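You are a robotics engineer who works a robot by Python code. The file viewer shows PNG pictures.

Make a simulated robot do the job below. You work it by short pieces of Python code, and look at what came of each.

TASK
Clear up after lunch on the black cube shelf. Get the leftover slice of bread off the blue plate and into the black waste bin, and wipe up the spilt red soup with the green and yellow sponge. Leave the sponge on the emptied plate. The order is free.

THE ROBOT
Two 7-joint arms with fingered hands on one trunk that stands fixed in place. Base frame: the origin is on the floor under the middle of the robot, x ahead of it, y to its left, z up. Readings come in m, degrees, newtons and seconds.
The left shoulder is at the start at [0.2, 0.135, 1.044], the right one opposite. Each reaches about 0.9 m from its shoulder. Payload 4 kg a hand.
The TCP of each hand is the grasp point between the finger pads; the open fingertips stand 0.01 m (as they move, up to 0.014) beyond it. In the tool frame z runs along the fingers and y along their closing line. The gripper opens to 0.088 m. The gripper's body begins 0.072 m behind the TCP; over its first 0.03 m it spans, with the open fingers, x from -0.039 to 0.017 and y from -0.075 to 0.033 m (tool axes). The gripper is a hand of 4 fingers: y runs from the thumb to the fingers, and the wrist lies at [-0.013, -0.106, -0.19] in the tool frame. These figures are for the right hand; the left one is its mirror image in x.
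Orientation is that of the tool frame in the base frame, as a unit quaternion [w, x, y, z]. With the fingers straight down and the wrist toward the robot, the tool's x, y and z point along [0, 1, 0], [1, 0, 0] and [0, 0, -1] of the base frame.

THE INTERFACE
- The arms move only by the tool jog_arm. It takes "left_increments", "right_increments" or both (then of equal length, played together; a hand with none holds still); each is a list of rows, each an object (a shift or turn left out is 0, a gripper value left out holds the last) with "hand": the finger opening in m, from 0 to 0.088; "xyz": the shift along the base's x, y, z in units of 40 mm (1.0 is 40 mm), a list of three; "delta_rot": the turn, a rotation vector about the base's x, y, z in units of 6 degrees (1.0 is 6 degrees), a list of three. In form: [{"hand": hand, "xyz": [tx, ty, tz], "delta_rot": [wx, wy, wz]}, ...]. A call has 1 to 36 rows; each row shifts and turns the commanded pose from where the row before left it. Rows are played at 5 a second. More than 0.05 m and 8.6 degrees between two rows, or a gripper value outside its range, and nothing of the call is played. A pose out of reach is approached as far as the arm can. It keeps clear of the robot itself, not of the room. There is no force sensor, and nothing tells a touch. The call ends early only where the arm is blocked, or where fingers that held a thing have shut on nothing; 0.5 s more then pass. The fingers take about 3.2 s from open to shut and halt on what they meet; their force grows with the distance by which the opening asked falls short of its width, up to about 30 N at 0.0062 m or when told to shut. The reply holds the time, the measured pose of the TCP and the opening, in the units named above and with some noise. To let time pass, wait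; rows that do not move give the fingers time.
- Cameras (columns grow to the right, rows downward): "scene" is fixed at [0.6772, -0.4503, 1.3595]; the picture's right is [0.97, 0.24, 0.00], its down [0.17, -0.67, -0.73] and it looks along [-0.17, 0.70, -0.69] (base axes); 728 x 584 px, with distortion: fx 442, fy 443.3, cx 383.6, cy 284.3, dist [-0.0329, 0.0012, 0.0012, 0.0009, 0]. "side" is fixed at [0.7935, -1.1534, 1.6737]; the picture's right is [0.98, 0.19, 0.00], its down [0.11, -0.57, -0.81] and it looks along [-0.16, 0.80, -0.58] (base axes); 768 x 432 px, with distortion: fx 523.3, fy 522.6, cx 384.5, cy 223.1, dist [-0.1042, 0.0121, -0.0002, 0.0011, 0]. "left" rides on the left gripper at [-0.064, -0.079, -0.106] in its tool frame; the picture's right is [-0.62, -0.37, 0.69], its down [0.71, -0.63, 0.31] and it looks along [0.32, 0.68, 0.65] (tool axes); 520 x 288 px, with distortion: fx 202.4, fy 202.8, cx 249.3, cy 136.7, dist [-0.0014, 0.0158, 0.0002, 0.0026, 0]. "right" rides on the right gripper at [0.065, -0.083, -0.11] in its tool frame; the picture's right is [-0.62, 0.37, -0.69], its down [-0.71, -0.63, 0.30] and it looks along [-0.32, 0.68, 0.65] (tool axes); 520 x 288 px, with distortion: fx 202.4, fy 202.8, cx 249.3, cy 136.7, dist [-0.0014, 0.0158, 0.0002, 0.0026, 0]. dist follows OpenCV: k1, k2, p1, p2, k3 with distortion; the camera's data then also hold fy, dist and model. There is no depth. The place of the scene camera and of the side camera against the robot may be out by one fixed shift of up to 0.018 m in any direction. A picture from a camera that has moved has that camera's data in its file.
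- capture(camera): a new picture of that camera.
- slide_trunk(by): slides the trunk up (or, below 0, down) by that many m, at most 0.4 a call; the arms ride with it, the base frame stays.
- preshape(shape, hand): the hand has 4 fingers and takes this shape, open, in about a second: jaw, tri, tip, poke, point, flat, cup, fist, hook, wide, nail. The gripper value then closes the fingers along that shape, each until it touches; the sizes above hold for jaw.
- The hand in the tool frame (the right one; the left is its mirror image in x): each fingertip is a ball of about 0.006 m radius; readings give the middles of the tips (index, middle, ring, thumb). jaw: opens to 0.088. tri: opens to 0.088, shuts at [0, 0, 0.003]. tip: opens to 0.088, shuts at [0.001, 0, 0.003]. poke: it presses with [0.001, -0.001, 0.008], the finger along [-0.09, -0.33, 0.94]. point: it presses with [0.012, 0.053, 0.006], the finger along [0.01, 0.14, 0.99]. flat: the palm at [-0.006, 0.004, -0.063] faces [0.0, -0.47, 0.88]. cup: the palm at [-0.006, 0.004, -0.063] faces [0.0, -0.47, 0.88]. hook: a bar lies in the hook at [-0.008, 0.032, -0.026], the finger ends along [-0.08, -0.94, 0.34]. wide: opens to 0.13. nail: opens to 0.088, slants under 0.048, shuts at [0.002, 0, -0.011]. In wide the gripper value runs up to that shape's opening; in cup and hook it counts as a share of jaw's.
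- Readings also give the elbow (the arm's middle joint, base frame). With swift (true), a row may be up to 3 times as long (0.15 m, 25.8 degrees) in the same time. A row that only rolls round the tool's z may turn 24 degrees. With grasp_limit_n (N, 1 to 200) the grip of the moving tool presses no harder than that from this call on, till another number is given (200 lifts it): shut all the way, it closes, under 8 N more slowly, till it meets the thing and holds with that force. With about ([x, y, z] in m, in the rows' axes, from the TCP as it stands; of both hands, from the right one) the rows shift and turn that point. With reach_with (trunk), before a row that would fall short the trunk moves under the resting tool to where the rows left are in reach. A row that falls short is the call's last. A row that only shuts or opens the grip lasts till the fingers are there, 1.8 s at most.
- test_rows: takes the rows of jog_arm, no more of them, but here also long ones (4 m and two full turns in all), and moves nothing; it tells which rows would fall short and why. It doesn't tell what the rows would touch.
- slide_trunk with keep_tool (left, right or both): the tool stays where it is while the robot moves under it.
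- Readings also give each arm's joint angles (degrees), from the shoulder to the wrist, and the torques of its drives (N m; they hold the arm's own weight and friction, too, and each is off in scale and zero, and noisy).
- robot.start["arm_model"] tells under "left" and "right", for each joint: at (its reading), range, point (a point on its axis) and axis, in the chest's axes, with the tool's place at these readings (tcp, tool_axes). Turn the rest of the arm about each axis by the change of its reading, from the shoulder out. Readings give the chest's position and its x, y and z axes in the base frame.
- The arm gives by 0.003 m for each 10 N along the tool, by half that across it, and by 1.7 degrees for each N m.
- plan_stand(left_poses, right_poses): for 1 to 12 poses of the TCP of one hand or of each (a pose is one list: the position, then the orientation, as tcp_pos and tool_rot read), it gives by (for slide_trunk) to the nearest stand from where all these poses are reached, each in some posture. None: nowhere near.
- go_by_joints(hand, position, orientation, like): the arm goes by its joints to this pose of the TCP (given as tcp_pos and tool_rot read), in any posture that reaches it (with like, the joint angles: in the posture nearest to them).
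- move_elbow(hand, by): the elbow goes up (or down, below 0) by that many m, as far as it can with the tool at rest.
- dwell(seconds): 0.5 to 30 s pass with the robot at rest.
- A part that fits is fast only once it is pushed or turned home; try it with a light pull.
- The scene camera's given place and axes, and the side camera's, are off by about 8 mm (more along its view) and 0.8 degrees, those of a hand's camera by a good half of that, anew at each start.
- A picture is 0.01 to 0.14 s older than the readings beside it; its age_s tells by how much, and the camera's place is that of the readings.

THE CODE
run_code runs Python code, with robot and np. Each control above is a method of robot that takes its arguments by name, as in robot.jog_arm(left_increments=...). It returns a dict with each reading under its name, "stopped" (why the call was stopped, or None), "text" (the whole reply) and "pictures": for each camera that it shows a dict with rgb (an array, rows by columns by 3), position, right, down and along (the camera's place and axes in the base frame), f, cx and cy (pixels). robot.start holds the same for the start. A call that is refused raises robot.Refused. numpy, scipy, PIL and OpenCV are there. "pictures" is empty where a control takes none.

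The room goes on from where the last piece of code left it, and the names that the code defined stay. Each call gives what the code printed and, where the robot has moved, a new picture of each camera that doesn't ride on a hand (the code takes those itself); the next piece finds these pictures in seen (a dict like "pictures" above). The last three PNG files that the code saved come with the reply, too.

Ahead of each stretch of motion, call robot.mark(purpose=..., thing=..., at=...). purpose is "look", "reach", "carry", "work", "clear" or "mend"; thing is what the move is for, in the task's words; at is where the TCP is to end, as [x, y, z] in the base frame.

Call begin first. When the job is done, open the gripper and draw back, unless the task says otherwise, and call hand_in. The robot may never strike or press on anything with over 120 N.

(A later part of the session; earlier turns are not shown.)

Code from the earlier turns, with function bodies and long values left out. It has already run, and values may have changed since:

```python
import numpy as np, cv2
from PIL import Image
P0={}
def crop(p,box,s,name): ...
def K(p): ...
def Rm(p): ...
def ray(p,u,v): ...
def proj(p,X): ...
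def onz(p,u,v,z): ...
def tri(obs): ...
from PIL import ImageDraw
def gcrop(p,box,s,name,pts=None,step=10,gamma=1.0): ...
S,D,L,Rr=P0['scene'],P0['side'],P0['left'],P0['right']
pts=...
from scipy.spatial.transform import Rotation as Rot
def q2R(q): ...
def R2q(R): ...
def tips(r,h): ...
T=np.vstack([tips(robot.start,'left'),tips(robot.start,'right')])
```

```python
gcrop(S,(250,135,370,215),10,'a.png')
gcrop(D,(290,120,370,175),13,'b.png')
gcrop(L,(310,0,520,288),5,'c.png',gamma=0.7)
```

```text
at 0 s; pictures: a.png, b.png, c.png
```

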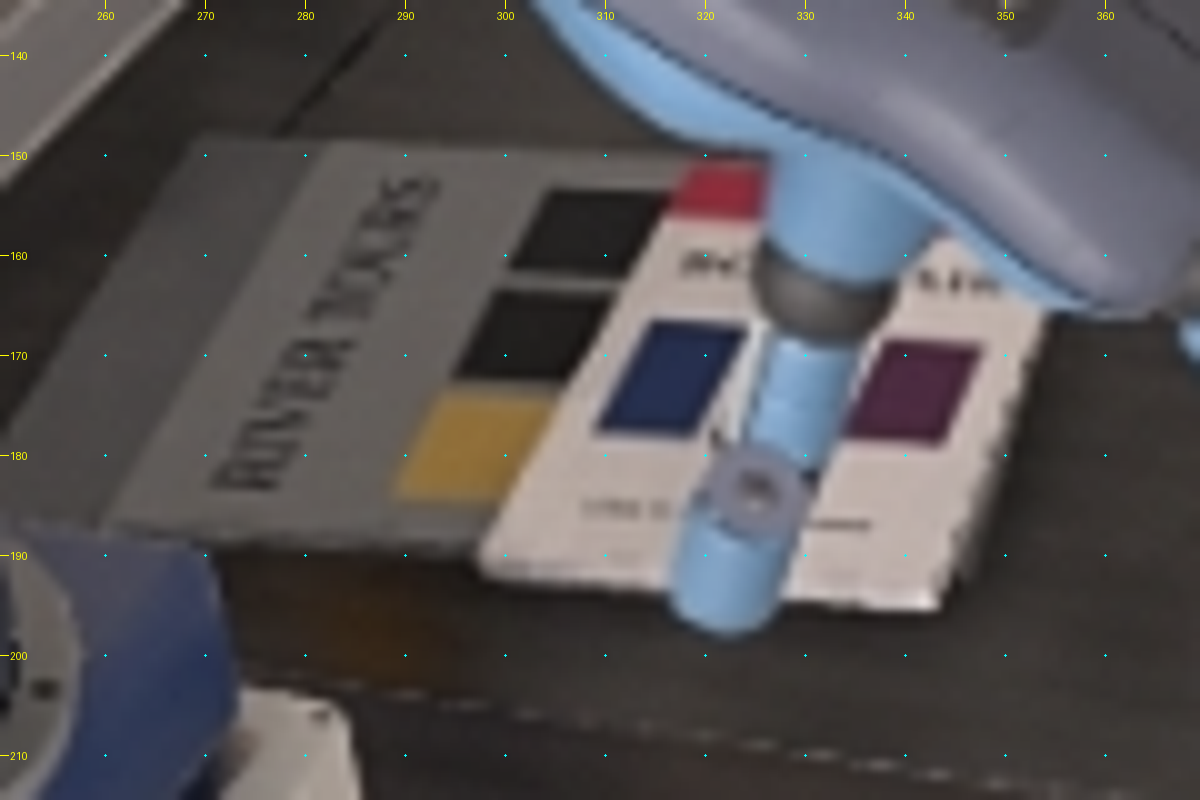

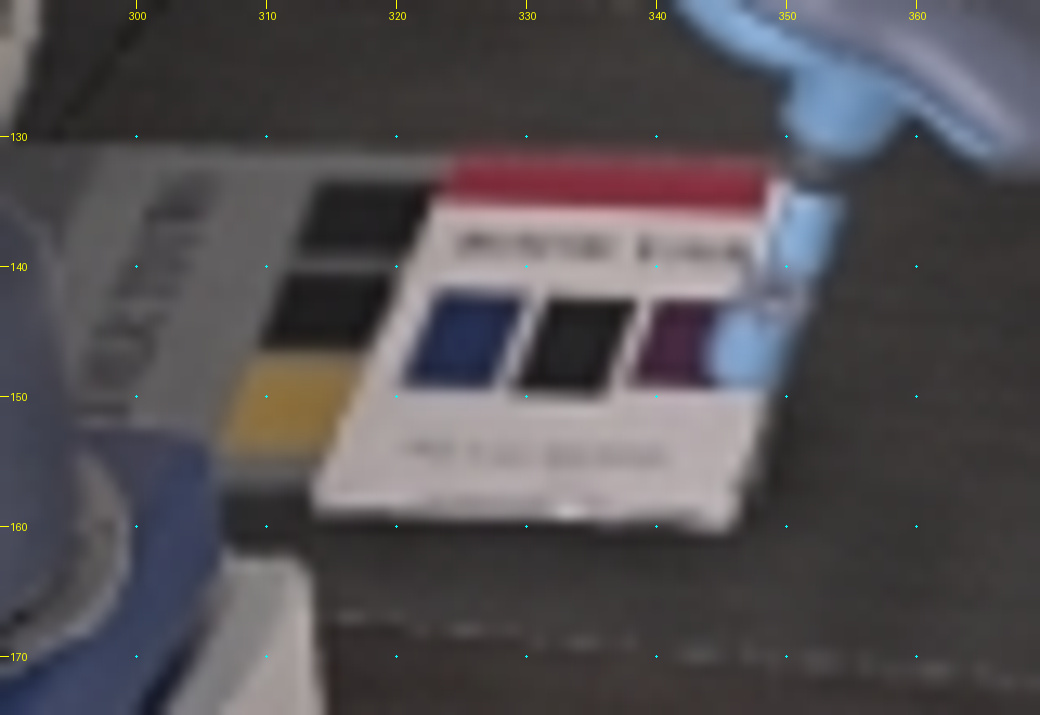

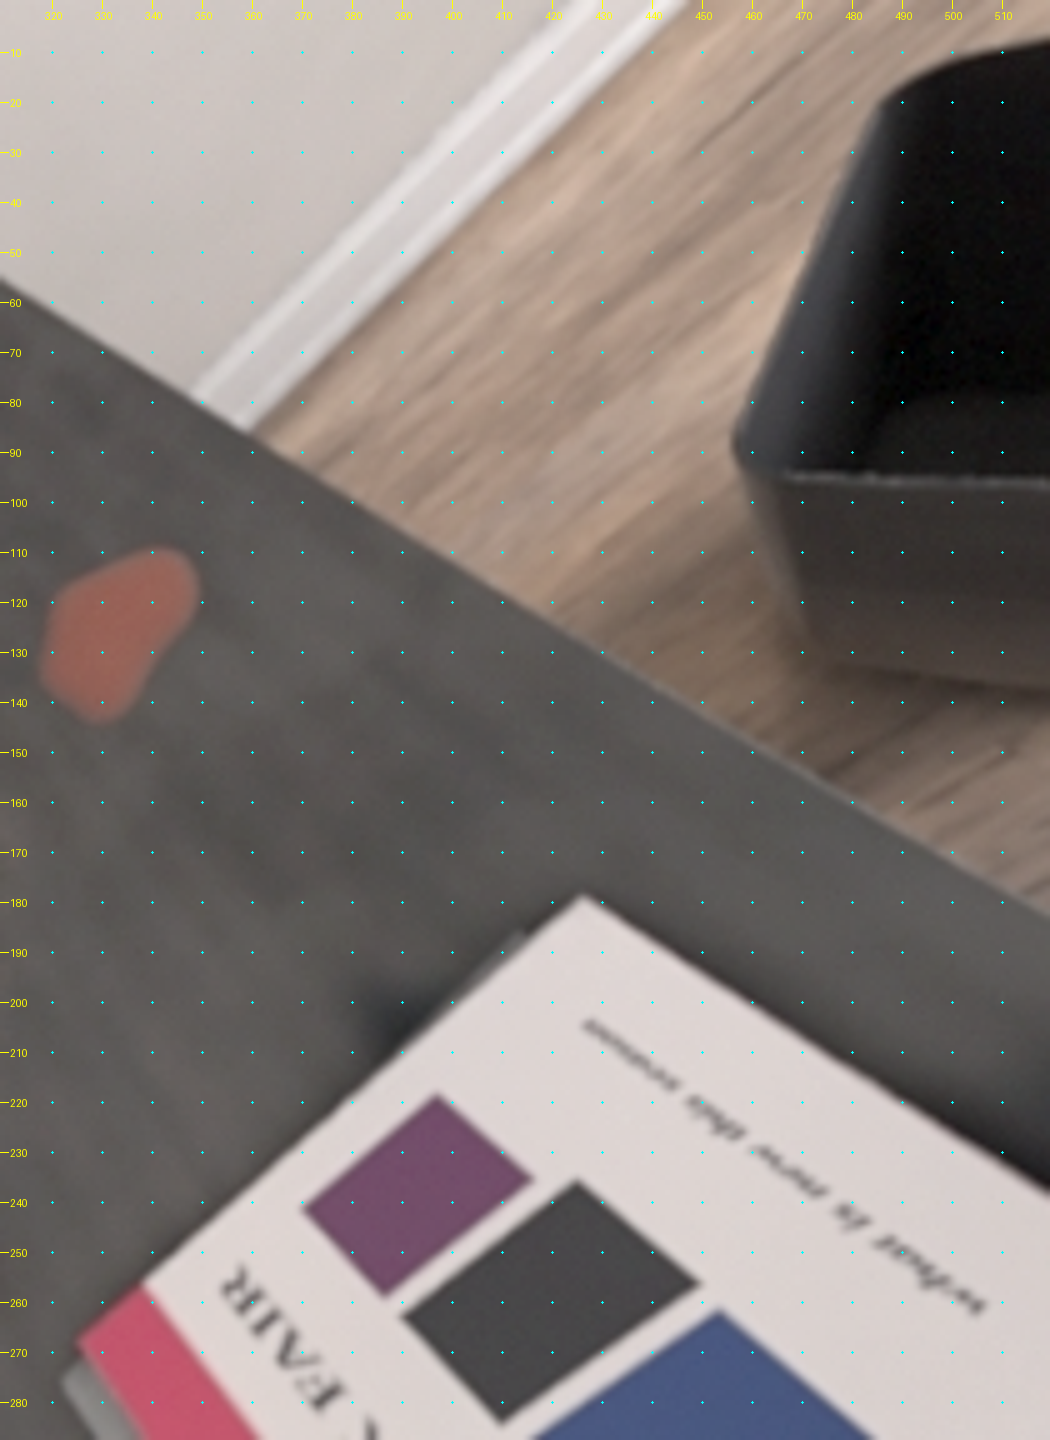

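```python
from scipy.optimize import least_squares
for c in P0: P0[c]['cam']=c
CAMS=['scene','side','left','right']
corr={c:np.zeros(6) for c in CAMS}
def fix(p,cc=None):
    c=(cc or corr)[p['cam']]
    R=Rm(p); U,_,Vt=np.linalg.svd(R); R=U@Vt
    q=dict(p); q['position']=np.array(p['position'])+R.T@c[:3]
    R2=Rot.from_rotvec(c[3:]).as_matrix()@R
    q['right'],q['down'],q['along']=R2
    return q
pts.update({
'shelfFRb':[(S,487.3,416.7),(D,461.3,333.7),(Rr,66.5,112)],
'boxFRb':[(S,476.5,408),(D,452.2,326.3),(Rr,58.5,112.5)],
'magFR':[(S,343,193.7),(D,345.5,158.8),(L,426,178.3)],
'purFR':[(S,343.7,179),(L,397,218.3)],
'purBR':[(S,348,169),(L,369.8,241.2)],
'purBL':[(S,338.5,168.2),(D,340,142.5),(L,386.3,259.2)],
'purFL':[(S,333.7,178.3),(D,337.4,149.5),(L,416.3,235.3)],
'bluFR':[(S,318.8,178),(D,327.3,149.4),(L,453.3,261.3)],
'blkFR':[(D,336,150),(L,424.8,235.5)],
'blkBL':[(D,331.7,142.2),(L,409.8,284.5)],
'binBR':[(S,397,387.8),(D,388.5,296),(Rr,45,171.7),(L,457.5,92)],
'binFR':[(S,423.7,478.5),(D,409.7,344.5),(Rr,139.5,186),(L,490,16)],
'binFL':[(S,343.5,498.5),(D,355.5,356.8),(Rr,123.5,245.5)],
'binBL':[(S,326.5,402.5),(D,338,306),(Rr,4,250)],
})
sig={k:0.7 for k in pts}
for k in pts:
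    if k.startswith('bin'): sig[k]=2.
    if k[:2] in('sp','br'): sig[k]=1.
known=[(S,T[3],334.7,68.3,1),(S,T[0],378.5,73.3,1),(S,T[7],322,193,1),(S,T[6],392,212.7,1),
(D,T[0],368,80.6,1),(D,T[7],346.7,147,1),(D,T[6],383.7,154.3,1),
(L,T[3],291,239,2.5),(L,T[0],240.5,130,2),(L,T[1],232,141,2),(L,T[2],221,150,2)]
samez=[['shelfFR','shelfBR','spFLb','spill_tip'],['spFR','spFL','spBR','spBL'],['magFR','purFR','purBR','purBL','purFL','bluFR','blkFR','blkBL']]
def BA(verbose=True):
    global corr,XP
    names=list(pts)
    X0=np.array([tri([(fix(p),u,v) for p,u,v in pts[n]])[0] for n in names])
    x0=np.r_[np.concatenate([corr[c] for c in CAMS]),np.zeros(3),X0.ravel()]
    def res(x):
        cc={c:x[6*i:6*i+6] for i,c in enumerate(CAMS)}; sh=x[24:27]; X=dict(zip(names,x[27:].reshape(-1,3)))
        r=[];cache={}
        def F(p):
            if id(p) not in cache: cache[id(p)]=fix(p,cc)
            return cache[id(p)]
        for n in names:
            for p,u,v in pts[n]: r+=list((proj(F(p),X[n])[0]-[u,v])/sig.get(n,0.8))
        for p,Xk,u,v,s in known: r+=list((proj(F(p),Xk)[0]-[u,v])/s)
        for c in CAMS:
            if c in('scene','side'):
                r+=list((cc[c][:3]-Rm(P0[c])@sh)/[.005,.005,.008])+list(cc[c][3:]/np.radians(.6))
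            else: r+=list(cc[c][:3]/[.003,.003,.004])+list(cc[c][3:]/np.radians(.35))
        r+=list(sh/.008)
        for g in samez:
            z=np.array([X[n][2] for n in g]); r+=list((z-z.mean())/.001)
        r.append(X['shelfFRb'][2]/.002); r+=list((X['shelfFRb']-X['shelfFR'])[:2]/.002)
        return np.array(r)
    s=least_squares(res,x0,x_scale=.01)
    x=s.x; corr={c:x[6*i:6*i+6] for i,c in enumerate(CAMS)}; XP=dict(zip(names,x[27:].reshape(-1,3)))
    sd=np.sqrt(np.diag(np.linalg.inv(s.jac.T@s.jac)))[27:].reshape(-1,3)
    print('chi2',2*s.cost,len(s.fun)-len(x))
    for c in CAMS: print(c,corr[c][:3],np.degrees(corr[c][3:]))
    if verbose:
        for n,e in zip(names,sd): print(n,XP[n],e,[list(np.round(proj(fix(p),XP[n])[0]-[u,v],1).tolist()) for p,u,v in pts[n]])
BA()
```

```text
chi2 32.29989767642456 107
scene [-0.0082  0.005   0.0226] [ 0.3004 -0.0457  0.3049]
side [-0.0033  0.0037  0.0223] [ 0.267  -0.1876 -0.1115]
left [ 0.0001 -0.0024 -0.0094] [0.0552 0.0105 0.1138]
right [0.0006 0.0012 0.    ] [ 0.2119 -0.1965  0.0579]
shelfFR [0.8222 0.3851 0.7421] [0.0023 0.0028 0.0018] [[-0.1, 0.2], [-0.0, -0.4], [-0.4, -0.2]]
shelfBR [0.8229 0.7707 0.7423] [0.0027 0.0062 0.0021] [[0.1, 0.1], [-0.2, -0.2]]
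spFR [0.5486 0.5885 0.774 ] [0.0022 0.0029 0.002 ] [[-0.2, 0.0], [-0.7, 0.7], [-0.7, -0.3]]
spFL [0.4837 0.5921 0.7741] [0.002  0.0027 0.002 ] [[0.4, -0.4], [-0.0, 0.3], [0.3, 0.1]]
spBR [0.5528 0.6812 0.774 ] [0.0023 0.0033 0.002 ] [[-0.2, 0.3], [-0.3, 0.0], [-0.5, -0.2]]
spBL [0.4875 0.6825 0.7741] [0.0022 0.0032 0.002 ] [[-0.2, 0.2], [0.1, 0.2], [-0.2, -0.0]]
spFLb [0.4859 0.5902 0.7424] [0.002  0.0029 0.0019] [[0.2, -0.0], [0.1, 0.1], [0.1, 0.1]]
brFR [0.755  0.5524 0.7613] [0.0026 0.0037 0.0029] [[-0.3, 0.4], [-0.1, -0.0], [-0.6, -0.2]]
brBR [0.7552 0.6466 0.7618] [0.0028 0.0042 0.0031] [[-0.1, 0.2], [-0.2, 0.1], [-0.5, -0.1]]
spill_tip [0.5479 0.4805 0.7425] [0.002  0.0026 0.0019] [[-0.1, 0.4], [0.1, 0.2], [-0.1, 0.2]]
shelfFRb [0.8225 0.3853 0.    ] [0.003  0.0032 0.0019] [[-0.3, -0.0], [-0.4, 0.2], [0.3, -0.6]]
boxFRb [0.7827 0.3851 0.0396] [0.0036 0.0051 0.007 ] [[0.4, -0.1], [-0.0, -0.1], [-0.2, 0.5]]
magFR [0.3449 0.4421 0.7529] [0.0014 0.0018 0.0017] [[0.2, 0.0], [0.2, -0.2], [0.1, 0.1]]
purFR [0.3252 0.5088 0.7529] [0.0014 0.0019 0.0018] [[0.2, 0.0], [0.1, 0.0]]
purBR [0.3203 0.5614 0.7528] [0.0014 0.0021 0.0019] [[0.2, -0.2], [0.1, 0.0]]
purBL [0.2935 0.559  0.7528] [0.0014 0.002  0.0018] [[-0.1, -0.2], [0.2, 0.0], [0.0, -0.0]]
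purFL [0.2987 0.5061 0.7528] [0.0014 0.0019 0.0018] [[0.0, -0.0], [0.4, -0.3], [0.1, 0.0]]
bluFR [0.2626 0.4969 0.7531] [0.0014 0.0018 0.0018] [[0.5, 0.2], [0.3, 0.1], [0.1, 0.1]]
blkFR [0.2943 0.4986 0.7529] [0.0014 0.0019 0.0019] [[0.1, 0.0], [0.0, 0.0]]
blkBL [0.2617 0.5559 0.7529] [0.0015 0.002  0.0019] [[0.0, 0.0], [0.0, 0.0]]
binBR [0.5462 0.1898 0.3584] [0.0033 0.004  0.0069] [[-0.6, 0.2], [-0.5, -0.5], [0.7, -0.5], [-0.1, 0.5]]
binFR [ 0.6586 -0.0201  0.3572] [0.0035 0.0041 0.0063] [[0.8, -0.6], [0.7, 0.5], [-0.7, 0.7], [0.6, -0.1]]
binFL [ 0.5001 -0.1079  0.3647] [0.0036 0.0047 0.0091] [[0.6, -0.4], [0.6, 0.4], [0.0, 1.2]]
binBL [0.3876 0.1015 0.3639] [0.0033 0.0048 0.0093] [[0.2, 0.2], [0.3, -0.2], [-0.1, 0.3]]
at 0 s; pictures: none, as the robot has not moved
```

```python
def topview(p,z,xr,yr,res=0.0005,grid=0.02,pts3=None):
    xs=np.arange(xr[0],xr[1],res); ys=np.arange(yr[1],yr[0],-res)
    X,Y=np.meshgrid(xs,ys); W=np.c_[X.ravel(),Y.ravel(),np.full(X.size,z)]
    q=fix(p); Xc=(W-q['position'])@Rm(q).T; a=Xc[:,0]/Xc[:,2]; b=Xc[:,1]/Xc[:,2]; r2=a*a+b*b
    k1,k2,p1,p2,k3=q['dist']; f=1+k1*r2+k2*r2**2
    u=q['f']*(a*f+2*p1*a*b+p2*(r2+2*a*a))+q['cx']; v=q['fy']*(b*f+p1*(r2+2*b*b)+2*p2*a*b)+q['cy']
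    im=cv2.remap(p['rgb'],u.reshape(X.shape).astype(np.float32),v.reshape(X.shape).astype(np.float32),cv2.INTER_CUBIC)
    im=Image.fromarray(im); d=ImageDraw.Draw(im)
    for x in np.arange(np.ceil(xr[0]/grid)*grid,xr[1],grid):
        px=(x-xr[0])/res; d.text((px-10,0),'%.2f'%x,fill='yellow')
        for y in np.arange(np.ceil(yr[0]/grid)*grid,yr[1],grid):
            py=(yr[1]-y)/res; d.ellipse([px-1,py-1,px+1,py+1],fill='cyan'); d.text((0,py-5),'%.2f'%y,fill='yellow')
    if pts3 is not None:
        for w in pts3:
            px=(w[0]-xr[0])/res;py=(yr[1]-w[1])/res; d.ellipse([px-2,py-2,px+2,py+2],fill='red')
    return np.array(im)
# plate rim circle fit
rimS=[(455.5,175),(460,166),(470,160.5),(480,158),(490,157.7),(500,158.5),(510,161),(520,165),(530,172),(535.6,181),(530,191.5),(520,196.5),(510,198.8),(500,199.5),(490,198.2),(480,195.7),(470,191),(460,184)]
rimD=[(422.8,144),(430,135.7),(440,132.7),(450,132.2),(460,133.7),(470,138),(477.5,146),(470,154.5),(460,157.7),(450,158.3),(440,156.7),(430,152.5)]
rimL=[(266,84.3),(280,92),(283.6,105),(280,123),(270,140),(260,148),(249,151),(240,149.5),(232.5,118),(240,102),(250,91)]
def fitcircle(obs,x0):
    def res(x):
        r=[]
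        for p,l in obs:
            q=fix(p)
            for u,v in l:
                w=onz(q,u,v,x[2]); r.append(np.hypot(*(w[:2]-x[:2]))-x[3])
        return np.array(r)
    s=least_squares(res,x0); return s.x,s.fun.std()
print(fitcircle([(S,rimS),(D,rimD),(L,rimL)],[.71,.6,.76,.09]))
Image.fromarray(np.hstack([topview(p,0.7615,(.59,.83),(.48,.72),.0004) for p in (S,D,L)])).save('a.png')
Image.fromarray(np.hstack([topview(p,0.7425,(.30,.66),(.36,.80),.0006) for p in (S,D,L)])).save('b.png')
Image.fromarray(np.hstack([topview(p,0.774,(.44,.6),(.55,.72),.0003) for p in (S,D,L)])).save('c.png')
print('globe',tri([(fix(S),382,114.5),(fix(D),370.5,105),(fix(L),258,258)]))
```

```text
(array([0.7   , 0.6012, 0.762 , 0.1013]), np.float64(0.001569818594016494))
globe (array([0.3759, 0.7048, 0.8462]), [array([0. , 0.4]), array([-1. ,  0.6]), array([-2.9, -1.5])])
at 0 s; pictures: a.png, b.png, c.png
```

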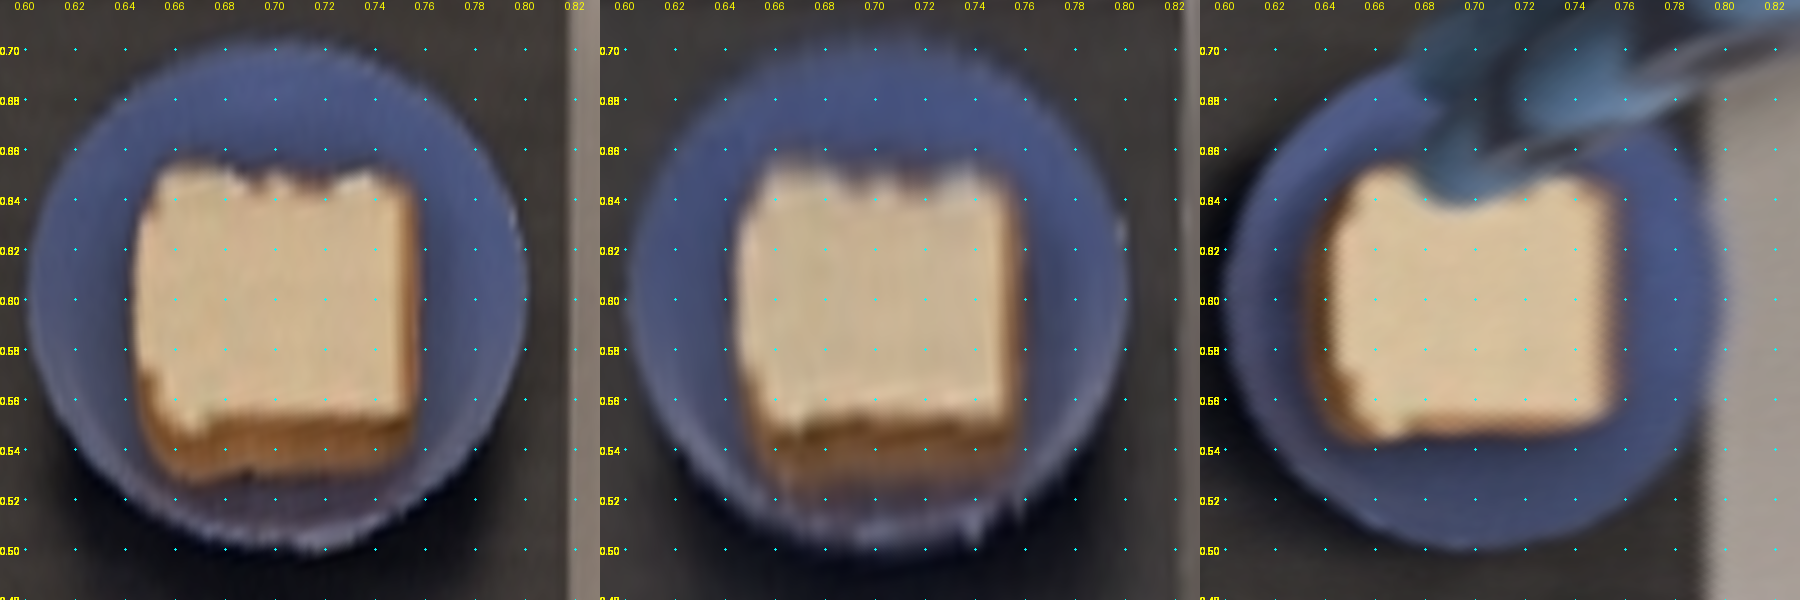

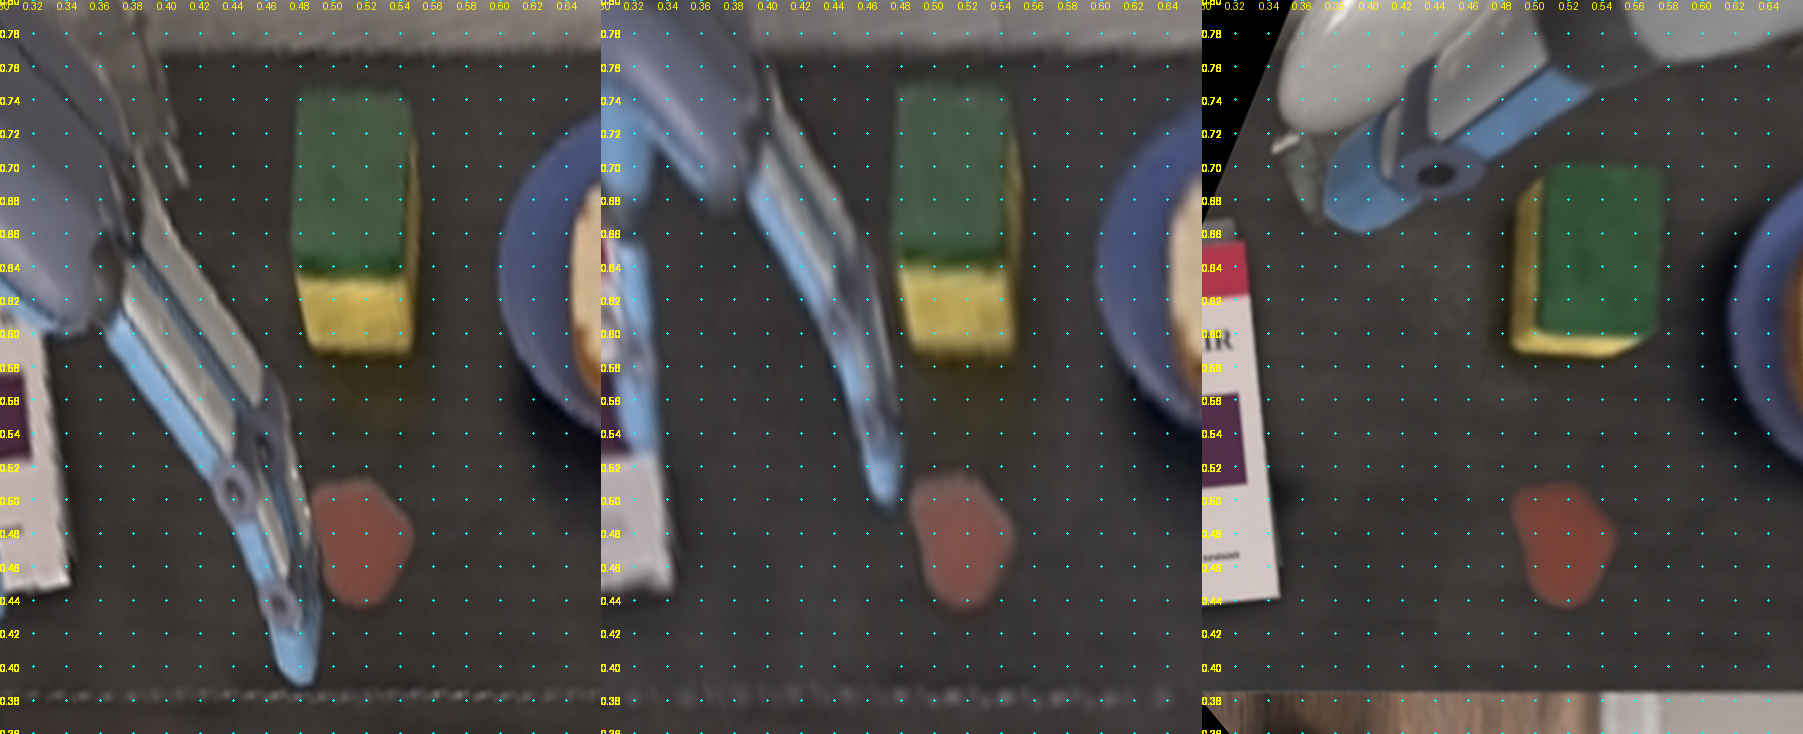

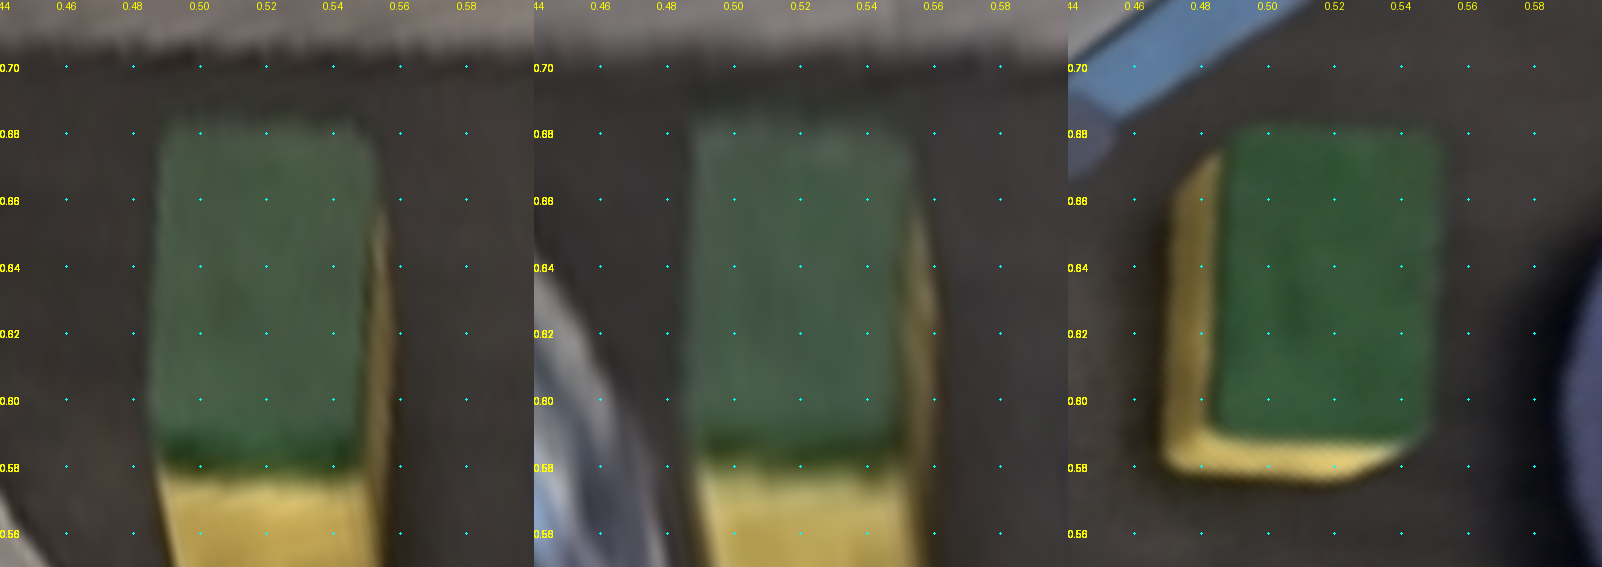

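```python
from scipy.spatial.transform import Slerp
from scipy.interpolate import CubicSpline, PchipInterpolator
R0=np.array([[0,1,0],[1,0,0],[0,0,-1.]]).T
def Rz(a): return Rot.from_euler('z',a,degrees=True).as_matrix()
def Rx(a): return Rot.from_euler('x',a,degrees=True).as_matrix()
def Ry(a): return Rot.from_euler('y',a,degrees=True).as_matrix()
def path(wps,vmax=0.036,wmax=6.5,n=None,ramp=0.25):
    # wps: list of (pos,R); smooth path with eased ends
    P=np.array([w[0] for w in wps],float); Rs=Rot.from_matrix([w[1] for w in wps])
    seg=[max(np.linalg.norm(P[i+1]-P[i])/vmax,np.degrees((Rs[i+1]*Rs[i].inv()).magnitude())/wmax,1e-3) for i in range(len(P)-1)]
    s=np.r_[0,np.cumsum(seg)]
    if n is None: n=max(2,int(np.ceil(s[-1]/(1-ramp))))
    t=(np.arange(n)+.5)/n; v=np.minimum(1,np.minimum(t,1-t)/ramp); u=np.r_[0,np.cumsum(v)]; u=np.clip(u/u[-1]*s[-1],0,s[-1])
    pp=PchipInterpolator(s,P)(u); rr=Slerp(s,Rs)(u)
    return pp,rr
def rows_of(pp,rr,hand=None):
    rows=[]
    for i in range(len(pp)-1):
        r={'xyz':((pp[i+1]-pp[i])/.04).tolist(),'delta_rot':(np.degrees((rr[i+1]*rr[i].inv()).as_rotvec())/6).tolist()}
        if hand is not None and i in hand: r['hand']=hand[i]
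        rows.append(r)
    return rows
def pose(r,h='left'): return np.array(r[h+'_tcp_pos']),q2R(r[h+'_tool_rot'])
AM=robot.start['arm_model']
def FK(h,q,chest):
    m=AM[h]; R=np.eye(3); t=np.zeros(3); Ps=[];Ax=[]
    for i in range(7):
        p=R@np.array(m['point'][i])+t; a=R@np.array(m['axis'][i]); a/=np.linalg.norm(a); Ps.append(p);Ax.append(a)
        Q=Rot.from_rotvec(a*np.radians(q[i]-m['at'][i])).as_matrix(); R=Q@R; t=Q@(t-p)+p
    return np.array(Ps)+chest,np.array(Ax),R@np.array(m['tcp'])+t+chest,R@np.array(m['tool_axes']).T
print('platform FR',tri([(fix(S),153,402),(fix(D),262,254)]))
for z in (.7,.72,.74,.76,.78,.8): print(z,onz(fix(S),153,402,z),onz(fix(S),284,205,z),onz(fix(D),146,236,z))
cur=robot.start
Rb=Rz(90)@R0
pp,rr=path([pose(cur),([.703,.598,.82],Rb)])
rows=rows_of(pp,rr); print(len(rows))
print(robot.test_rows(left_increments=rows+[{'xyz':[0,0,-.068/.04]}])['text'])
for yaw in (90,60,28,0,-30,-62):
    print(yaw,robot.plan_stand(left_poses=[[.523,.041,.40]+R2q(Rz(yaw)@R0)])['text'])
print(robot.plan_stand(left_poses=[[.703,.598,.752]+R2q(Rb),[.523,.041,.40]+R2q(Rz(28)@R0),[.518,.636,.76]+R2q(Rx(15)@R0)])['text'])
gcrop(D,(0,0,400,432),3,'a.png',step=20)
```

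```text
platform FR (array([ 0.3031, -0.2169,  0.8384]), [array([-0.7, -0.5]), array([0.3, 0.3])])
0.7 [ 0.2048 -0.1561  0.7   ] [0.1841 0.4328 0.7   ] [-0.1691 -0.0485  0.7   ]
0.72 [ 0.2192 -0.165   0.72  ] [0.1992 0.4056 0.72  ] [-0.1491 -0.0713  0.72  ]
0.74 [ 0.2336 -0.1738  0.74  ] [0.2142 0.3783 0.74  ] [-0.1291 -0.0941  0.74  ]
0.76 [ 0.248  -0.1827  0.76  ] [0.2293 0.3511 0.76  ] [-0.1091 -0.1168  0.76  ]
0.78 [ 0.2624 -0.1915  0.78  ] [0.2443 0.3238 0.78  ] [-0.0892 -0.1396  0.78  ]
0.8 [ 0.2768 -0.2004  0.8   ] [0.2594 0.2966 0.8   ] [-0.0692 -0.1623  0.8   ]
19
every row is in reach
left fingertips at the last pose, as now bent (base frame): [[0.707, 0.646, 0.752], [0.693, 0.647, 0.751], [0.679, 0.647, 0.754], [0.703, 0.547, 0.752]]
90 by: -0.1
60 by: 0.0
28 by: 0.0
0 by: 0.0
-30 by: 0.0
-62 by: 0.0
by: 0.0
at 0 s; pictures: scene, side, a.png
```

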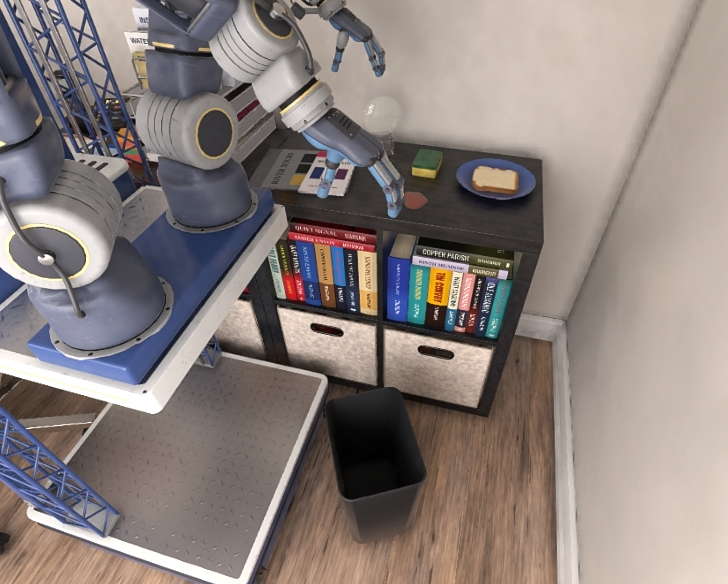

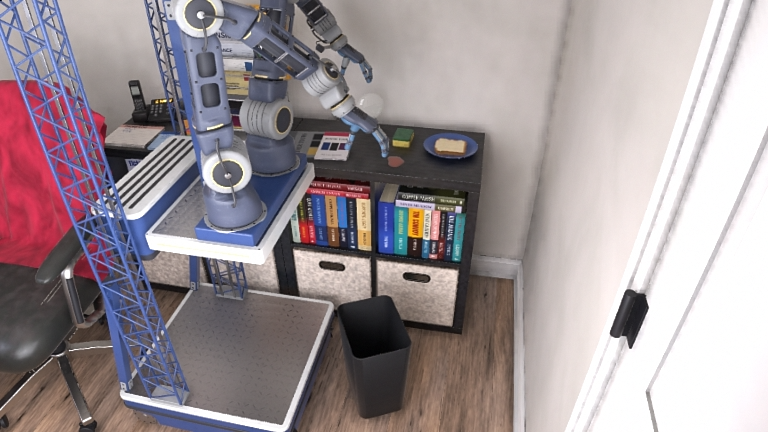

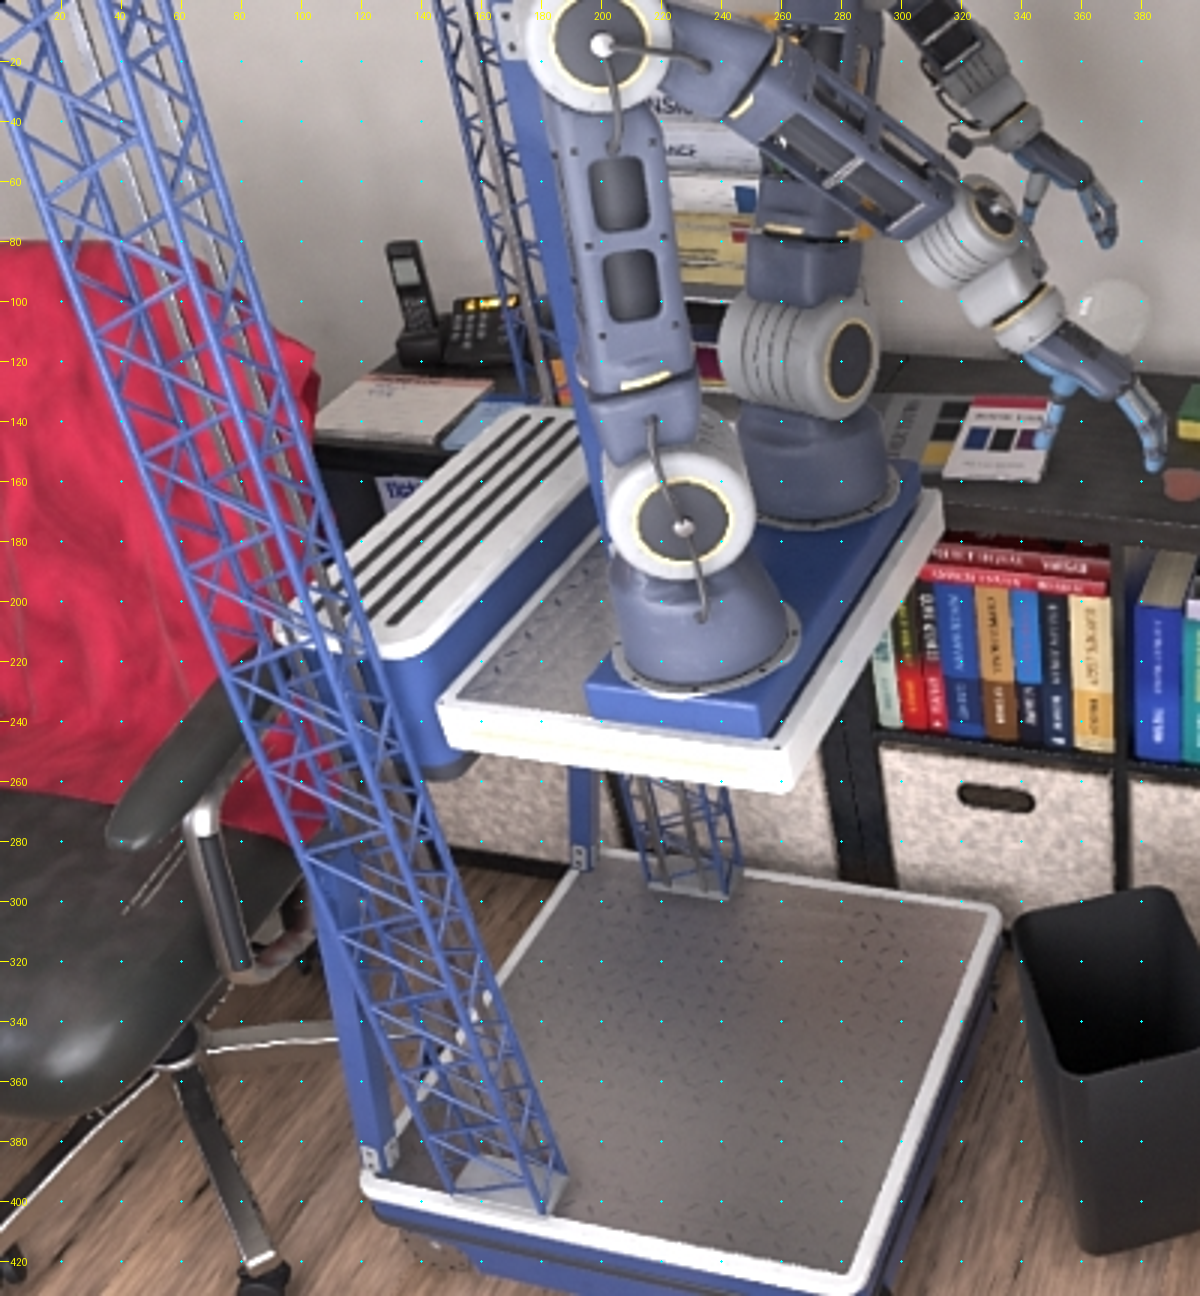

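```python
def longrows(wps):
    return rows_of(np.array([w[0] for w in wps],float),Rot.from_matrix([w[1] for w in wps]))
for yaw in (60,28,-20):
  for z in (.5,.42):
    w=[pose(cur),([.703,.598,.82],Rb),([.703,.598,.752],Rb),([.703,.598,.82],Rb),([.6,.2,.82],Rz((90+yaw)/2)@R0),([.53,.05,.65],Rz(yaw)@R0),([.523,.041,z],Rz(yaw)@R0)]
    print(yaw,z,robot.test_rows(left_increments=longrows(w))['text'])
```

```text
60 0.5 left hand would fall short: row 4, 5, 6 (row 4: the arm would meet the other arm; short by 0.331 m and 12.0 degrees; another posture of the arm reaches the last pose; with reach_with the robot looks for a place from which the rows are in reach)
left fingertips at the last pose, as now bent (base frame): [[0.551, 0.081, 0.5], [0.539, 0.089, 0.499], [0.527, 0.095, 0.502], [0.497, -0.003, 0.501]]
60 0.42 left hand would fall short: row 4, 5, 6 (row 4: the arm would meet the other arm; short by 0.331 m and 12.0 degrees; another posture of the arm reaches the last pose; with reach_with the robot looks for a place from which the rows are in reach)
left fingertips at the last pose, as now bent (base frame): [[0.551, 0.081, 0.42], [0.539, 0.089, 0.419], [0.527, 0.095, 0.422], [0.497, -0.003, 0.421]]
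28 0.5 left hand would fall short: row 4, 5, 6 (row 4: the arm would meet the other arm; short by 0.321 m and 24.0 degrees; another posture of the arm reaches the last pose; with reach_with the robot looks for a place from which the rows are in reach)
left fingertips at the last pose, as now bent (base frame): [[0.568, 0.059, 0.5], [0.562, 0.072, 0.499], [0.555, 0.085, 0.502], [0.478, 0.017, 0.501]]
28 0.42 left hand would fall short: row 4, 5, 6 (row 4: the arm would meet the other arm; short by 0.321 m and 24.0 degrees; another posture of the arm reaches the last pose; with reach_with the robot looks for a place from which the rows are in reach)
left fingertips at the last pose, as now bent (base frame): [[0.568, 0.059, 0.42], [0.562, 0.072, 0.419], [0.555, 0.085, 0.422], [0.478, 0.017, 0.421]]
-20 0.5 left hand would fall short: row 4, 5, 6 (row 4: the arm would meet the other arm; short by 0.318 m and 43.0 degrees; another posture of the arm reaches the last pose; with reach_with the robot looks for a place from which the rows are in reach)
left fingertips at the last pose, as now bent (base frame): [[0.566, 0.019, 0.5], [0.572, 0.032, 0.499], [0.577, 0.045, 0.502], [0.475, 0.058, 0.501]]
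-20 0.42 left hand would fall short: row 4, 5, 6 (row 4: the arm would meet the other arm; short by 0.318 m and 43.0 degrees; another posture of the arm reaches the last pose; with reach_with the robot looks for a place from which the rows are in reach)
left fingertips at the last pose, as now bent (base frame): [[0.566, 0.019, 0.42], [0.572, 0.032, 0.419], [0.577, 0.045, 0.422], [0.475, 0.058, 0.421]]
at 0 s; pictures: scene, side
```

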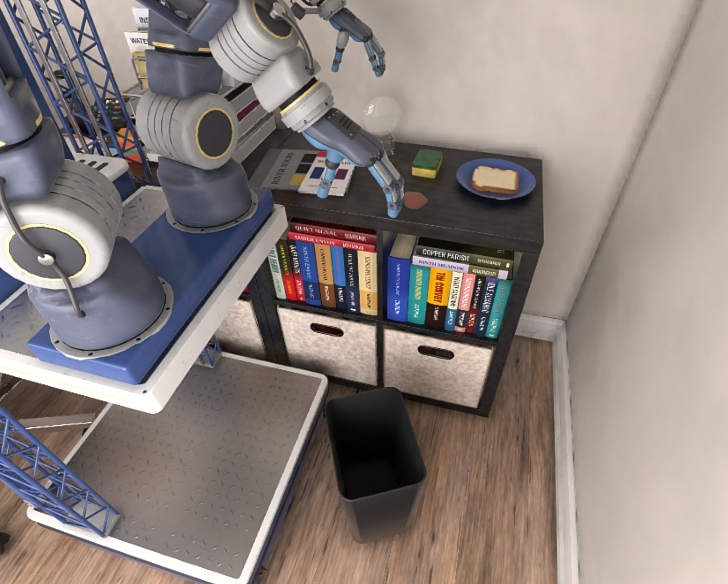

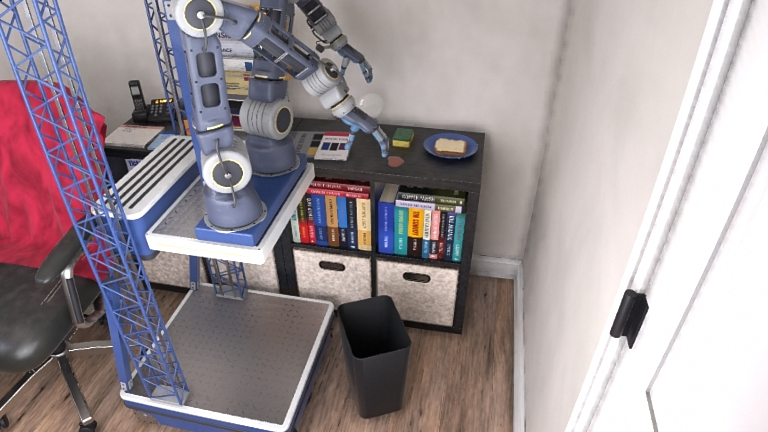

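```python
RP=([.46,-.33,1.024],Rz(-25)@R0)
for yaw in (60,28,-20):
  for z in (.48,.40):
    w=[pose(cur),([.703,.598,.82],Rb),([.703,.598,.752],Rb),([.703,.598,.82],Rb),([.6,.2,.82],Rz((90+yaw)/2)@R0),([.53,.05,.65],Rz(yaw)@R0),([.523,.041,z],Rz(yaw)@R0)]
    wr=[pose(cur,'right')]+[RP]*6
    print(yaw,z,robot.test_rows(left_increments=longrows(w),right_increments=longrows(wr))['text'].split('\n')[0])
```

```text
60 0.48 right hand would fall short: row 1, 2, 3 (row 1: joint 4 at its end (1 is at the shoulder); short by 0.268 m and 18.0 degrees; another posture of the arm reaches the last pose; with reach_with the robot looks for a place from which the rows are in reach)
60 0.4 right hand would fall short: row 1, 2, 3 (row 1: joint 4 at its end (1 is at the shoulder); short by 0.268 m and 18.0 degrees; another posture of the arm reaches the last pose; with reach_with the robot looks for a place from which the rows are in reach)
28 0.48 right hand would fall short: row 1, 2, 3 (row 1: joint 4 at its end (1 is at the shoulder); short by 0.268 m and 18.0 degrees; another posture of the arm reaches the last pose; with reach_with the robot looks for a place from which the rows are in reach)
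28 0.4 right hand would fall short: row 1, 2, 3 (row 1: joint 4 at its end (1 is at the shoulder); short by 0.268 m and 18.0 degrees; another posture of the arm reaches the last pose; with reach_with the robot looks for a place from which the rows are in reach)
-20 0.48 right hand would fall short: row 1, 2, 3 (row 1: joint 4 at its end (1 is at the shoulder); short by 0.268 m and 18.0 degrees; another posture of the arm reaches the last pose; with reach_with the robot looks for a place from which the rows are in reach)
-20 0.4 right hand would fall short: row 1, 2, 3 (row 1: joint 4 at its end (1 is at the shoulder); short by 0.268 m and 18.0 degrees; another posture of the arm reaches the last pose; with reach_with the robot looks for a place from which the rows are in reach)
at 0 s; pictures: scene, side
```

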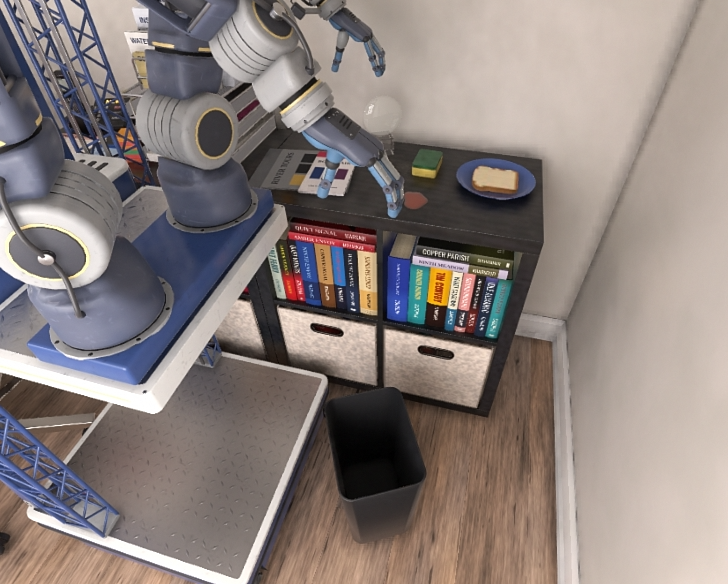

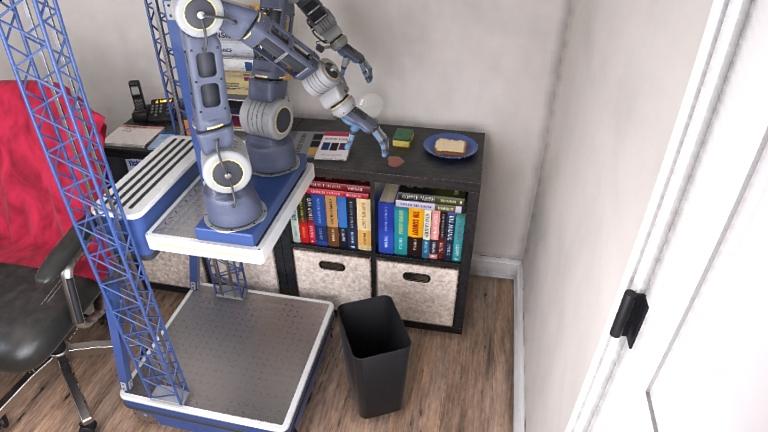

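```python
RM=([.555,-.135,1.024],Rz(-6)@R0); RP=([.52,-.32,1.024],Rz(-12)@R0)
for yaw in (60,28,-20):
  for z in (.48,.40):
    w=[pose(cur),([.703,.598,.82],Rb),([.703,.598,.752],Rb),([.703,.598,.82],Rb),([.6,.2,.82],Rz((90+yaw)/2)@R0),([.55,.05,.65],Rz(yaw)@R0),([.523,.041,z],Rz(yaw)@R0)]
    wr=[pose(cur,'right'),RM]+[RP]*5
    print(yaw,z,robot.test_rows(left_increments=longrows(w),right_increments=longrows(wr))['text'].split('\n')[0])
```

```text
60 0.48 every row is in reach
60 0.4 every row is in reach
28 0.48 every row is in reach
28 0.4 every row is in reach
-20 0.48 every row is in reach
-20 0.4 every row is in reach
at 0 s; pictures: scene, side
```

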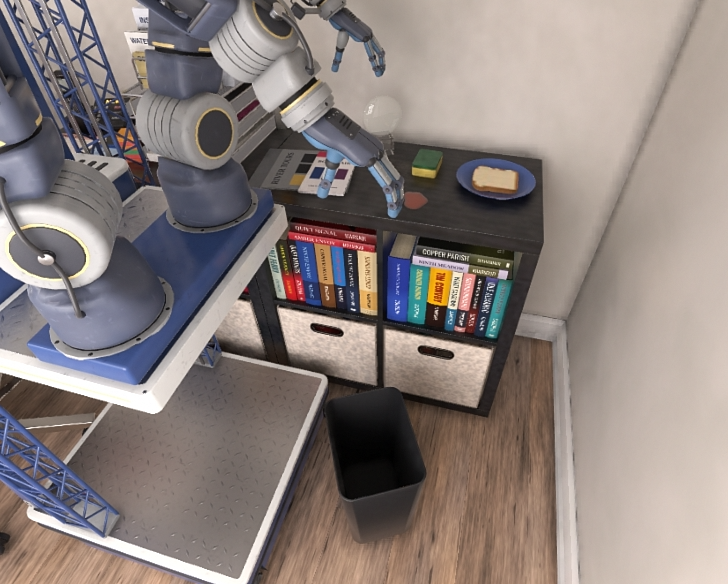

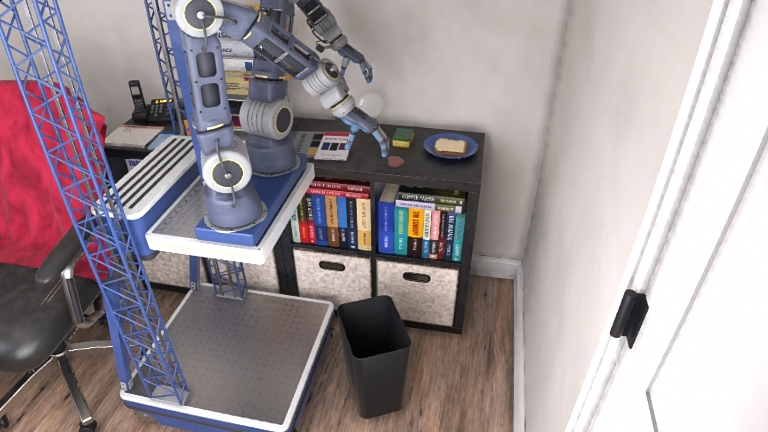

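```python
def cap(c):
    p=robot.capture(camera=c)['pictures'][c]; p['cam']=c; return p
def show(r):
    for k in ['t','stopped','left_tcp_pos','left_tool_rot','left_width','left_fingertips','left_joint angles','left_joint torques','left_elbow','chest position']: print(k,r[k])
robot.mark(purpose='reach',thing='slice of bread',at=[.703,.598,.752])
cur=robot.preshape(shape='wide',hand='left'); show(cur)
tgt=(np.array([.703,.598,.805]),Rb)
pp,rr=path([pose(robot.start),tgt]); rows=rows_of(pp,rr,{8:0.116})
p2,r2=path([pose(robot.start,'right'),RM,RP],n=len(rows)); rows2=rows_of(p2,r2)
tx=robot.test_rows(left_increments=rows,right_increments=rows2)['text']; print(tx)
if tx.startswith('every'):
    cur=robot.jog_arm(left_increments=rows,right_increments=rows2); cmd=tgt; print(cur['text'])
    S1,D1,L1=cap('scene'),cap('side'),cap('left'); r1=cur
    gcrop(fix(L1),(0,0,520,288),3,'a.png',tips(cur,'left'),step=20)
    gcrop(fix(S1),(350,80,560,220),7,'b.png',tips(cur,'left'))
```

```text
t 0.9
stopped None
left_tcp_pos [0.3616, 0.5281, 1.0182]
left_tool_rot [-0.001, 0.708, 0.706, -0.001]
left_width 0.1254
left_fingertips [[-0.0052, 0.0702, -0.0107], [0.009, 0.0685, -0.0096], [0.0223, 0.07, -0.013], [0.0, -0.07, -0.0119]]
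left_joint angles [75.7, 16.3, -7.8, 112.3, 48.0, 57.5, -112.2]
left_joint torques [-0.18, -12.57, -0.24, -5.31, 0.34, 0.34, 0.02]
left_elbow [0.2285, 0.2664, 1.3795]
chest position [0.2007, 0.0011, 1.0435]
every row is in reach
left fingertips at the last pose, as now bent (base frame): [[0.707, 0.667, 0.818], [0.693, 0.666, 0.817], [0.679, 0.667, 0.82], [0.703, 0.527, 0.819]]
right fingertips at the last pose, as now bent (base frame): [[0.567, -0.326, 1.023], [0.565, -0.34, 1.022], [0.562, -0.353, 1.025], [0.469, -0.31, 1.024]]
t: 6.0
left_tcp_pos: [0.7027, 0.5965, 0.8075]
left_tool_rot: [-0.002, 0.0, 1.0, 0.001]
left_width: 0.1168
left_shape: wide
left_fingertips: [[-0.0051, 0.0625, -0.0066], [0.0089, 0.0635, -0.0047], [0.0226, 0.065, -0.0094], [0.0002, -0.0644, -0.0075]]
left_joint angles: [6.4, 83.3, -70.3, 67.4, 57.9, 40.5, 29.3]
left_joint torques: [-0.73, -22.89, -5.81, -1.5, -0.14, -0.45, 0.01]
left_elbow: [0.5523, 0.208, 1.0734]
right_tcp_pos: [0.5196, -0.3198, 1.0265]
right_tool_rot: [-0.001, 0.776, 0.63, -0.001]
right_width: 0.0878
right_shape: jaw
right_fingertips: [[0.0048, 0.0487, 0.0019], [-0.0089, 0.0501, 0.0035], [-0.0229, 0.0497, 0.0002], [-0.0003, -0.0499, 0.0004]]
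right_joint angles: [-45.7, -19.6, -73.9, 136.0, -23.4, 15.3, -0.7]
right_joint torques: [-0.52, 2.11, 2.19, -4.84, 0.05, -0.48, 0.02]
right_elbow: [0.1488, -0.2375, 1.3835]
left joints allow a turn about the tool's z of: [120.0, -40.0]
right joints allow a turn about the tool's z of: [20.0, -210.0]
trunk travel left (down, up): [-0.499, 0.271]
chest position: [0.2012, 0.0008, 1.0437]
chest axes: [[1.0, 0.0, -0.0014], [0.0, 1.0, -0.0001], [0.0014, 0.0001, 1.0]]
at 6 s; pictures: scene, side, a.png, b.png
```

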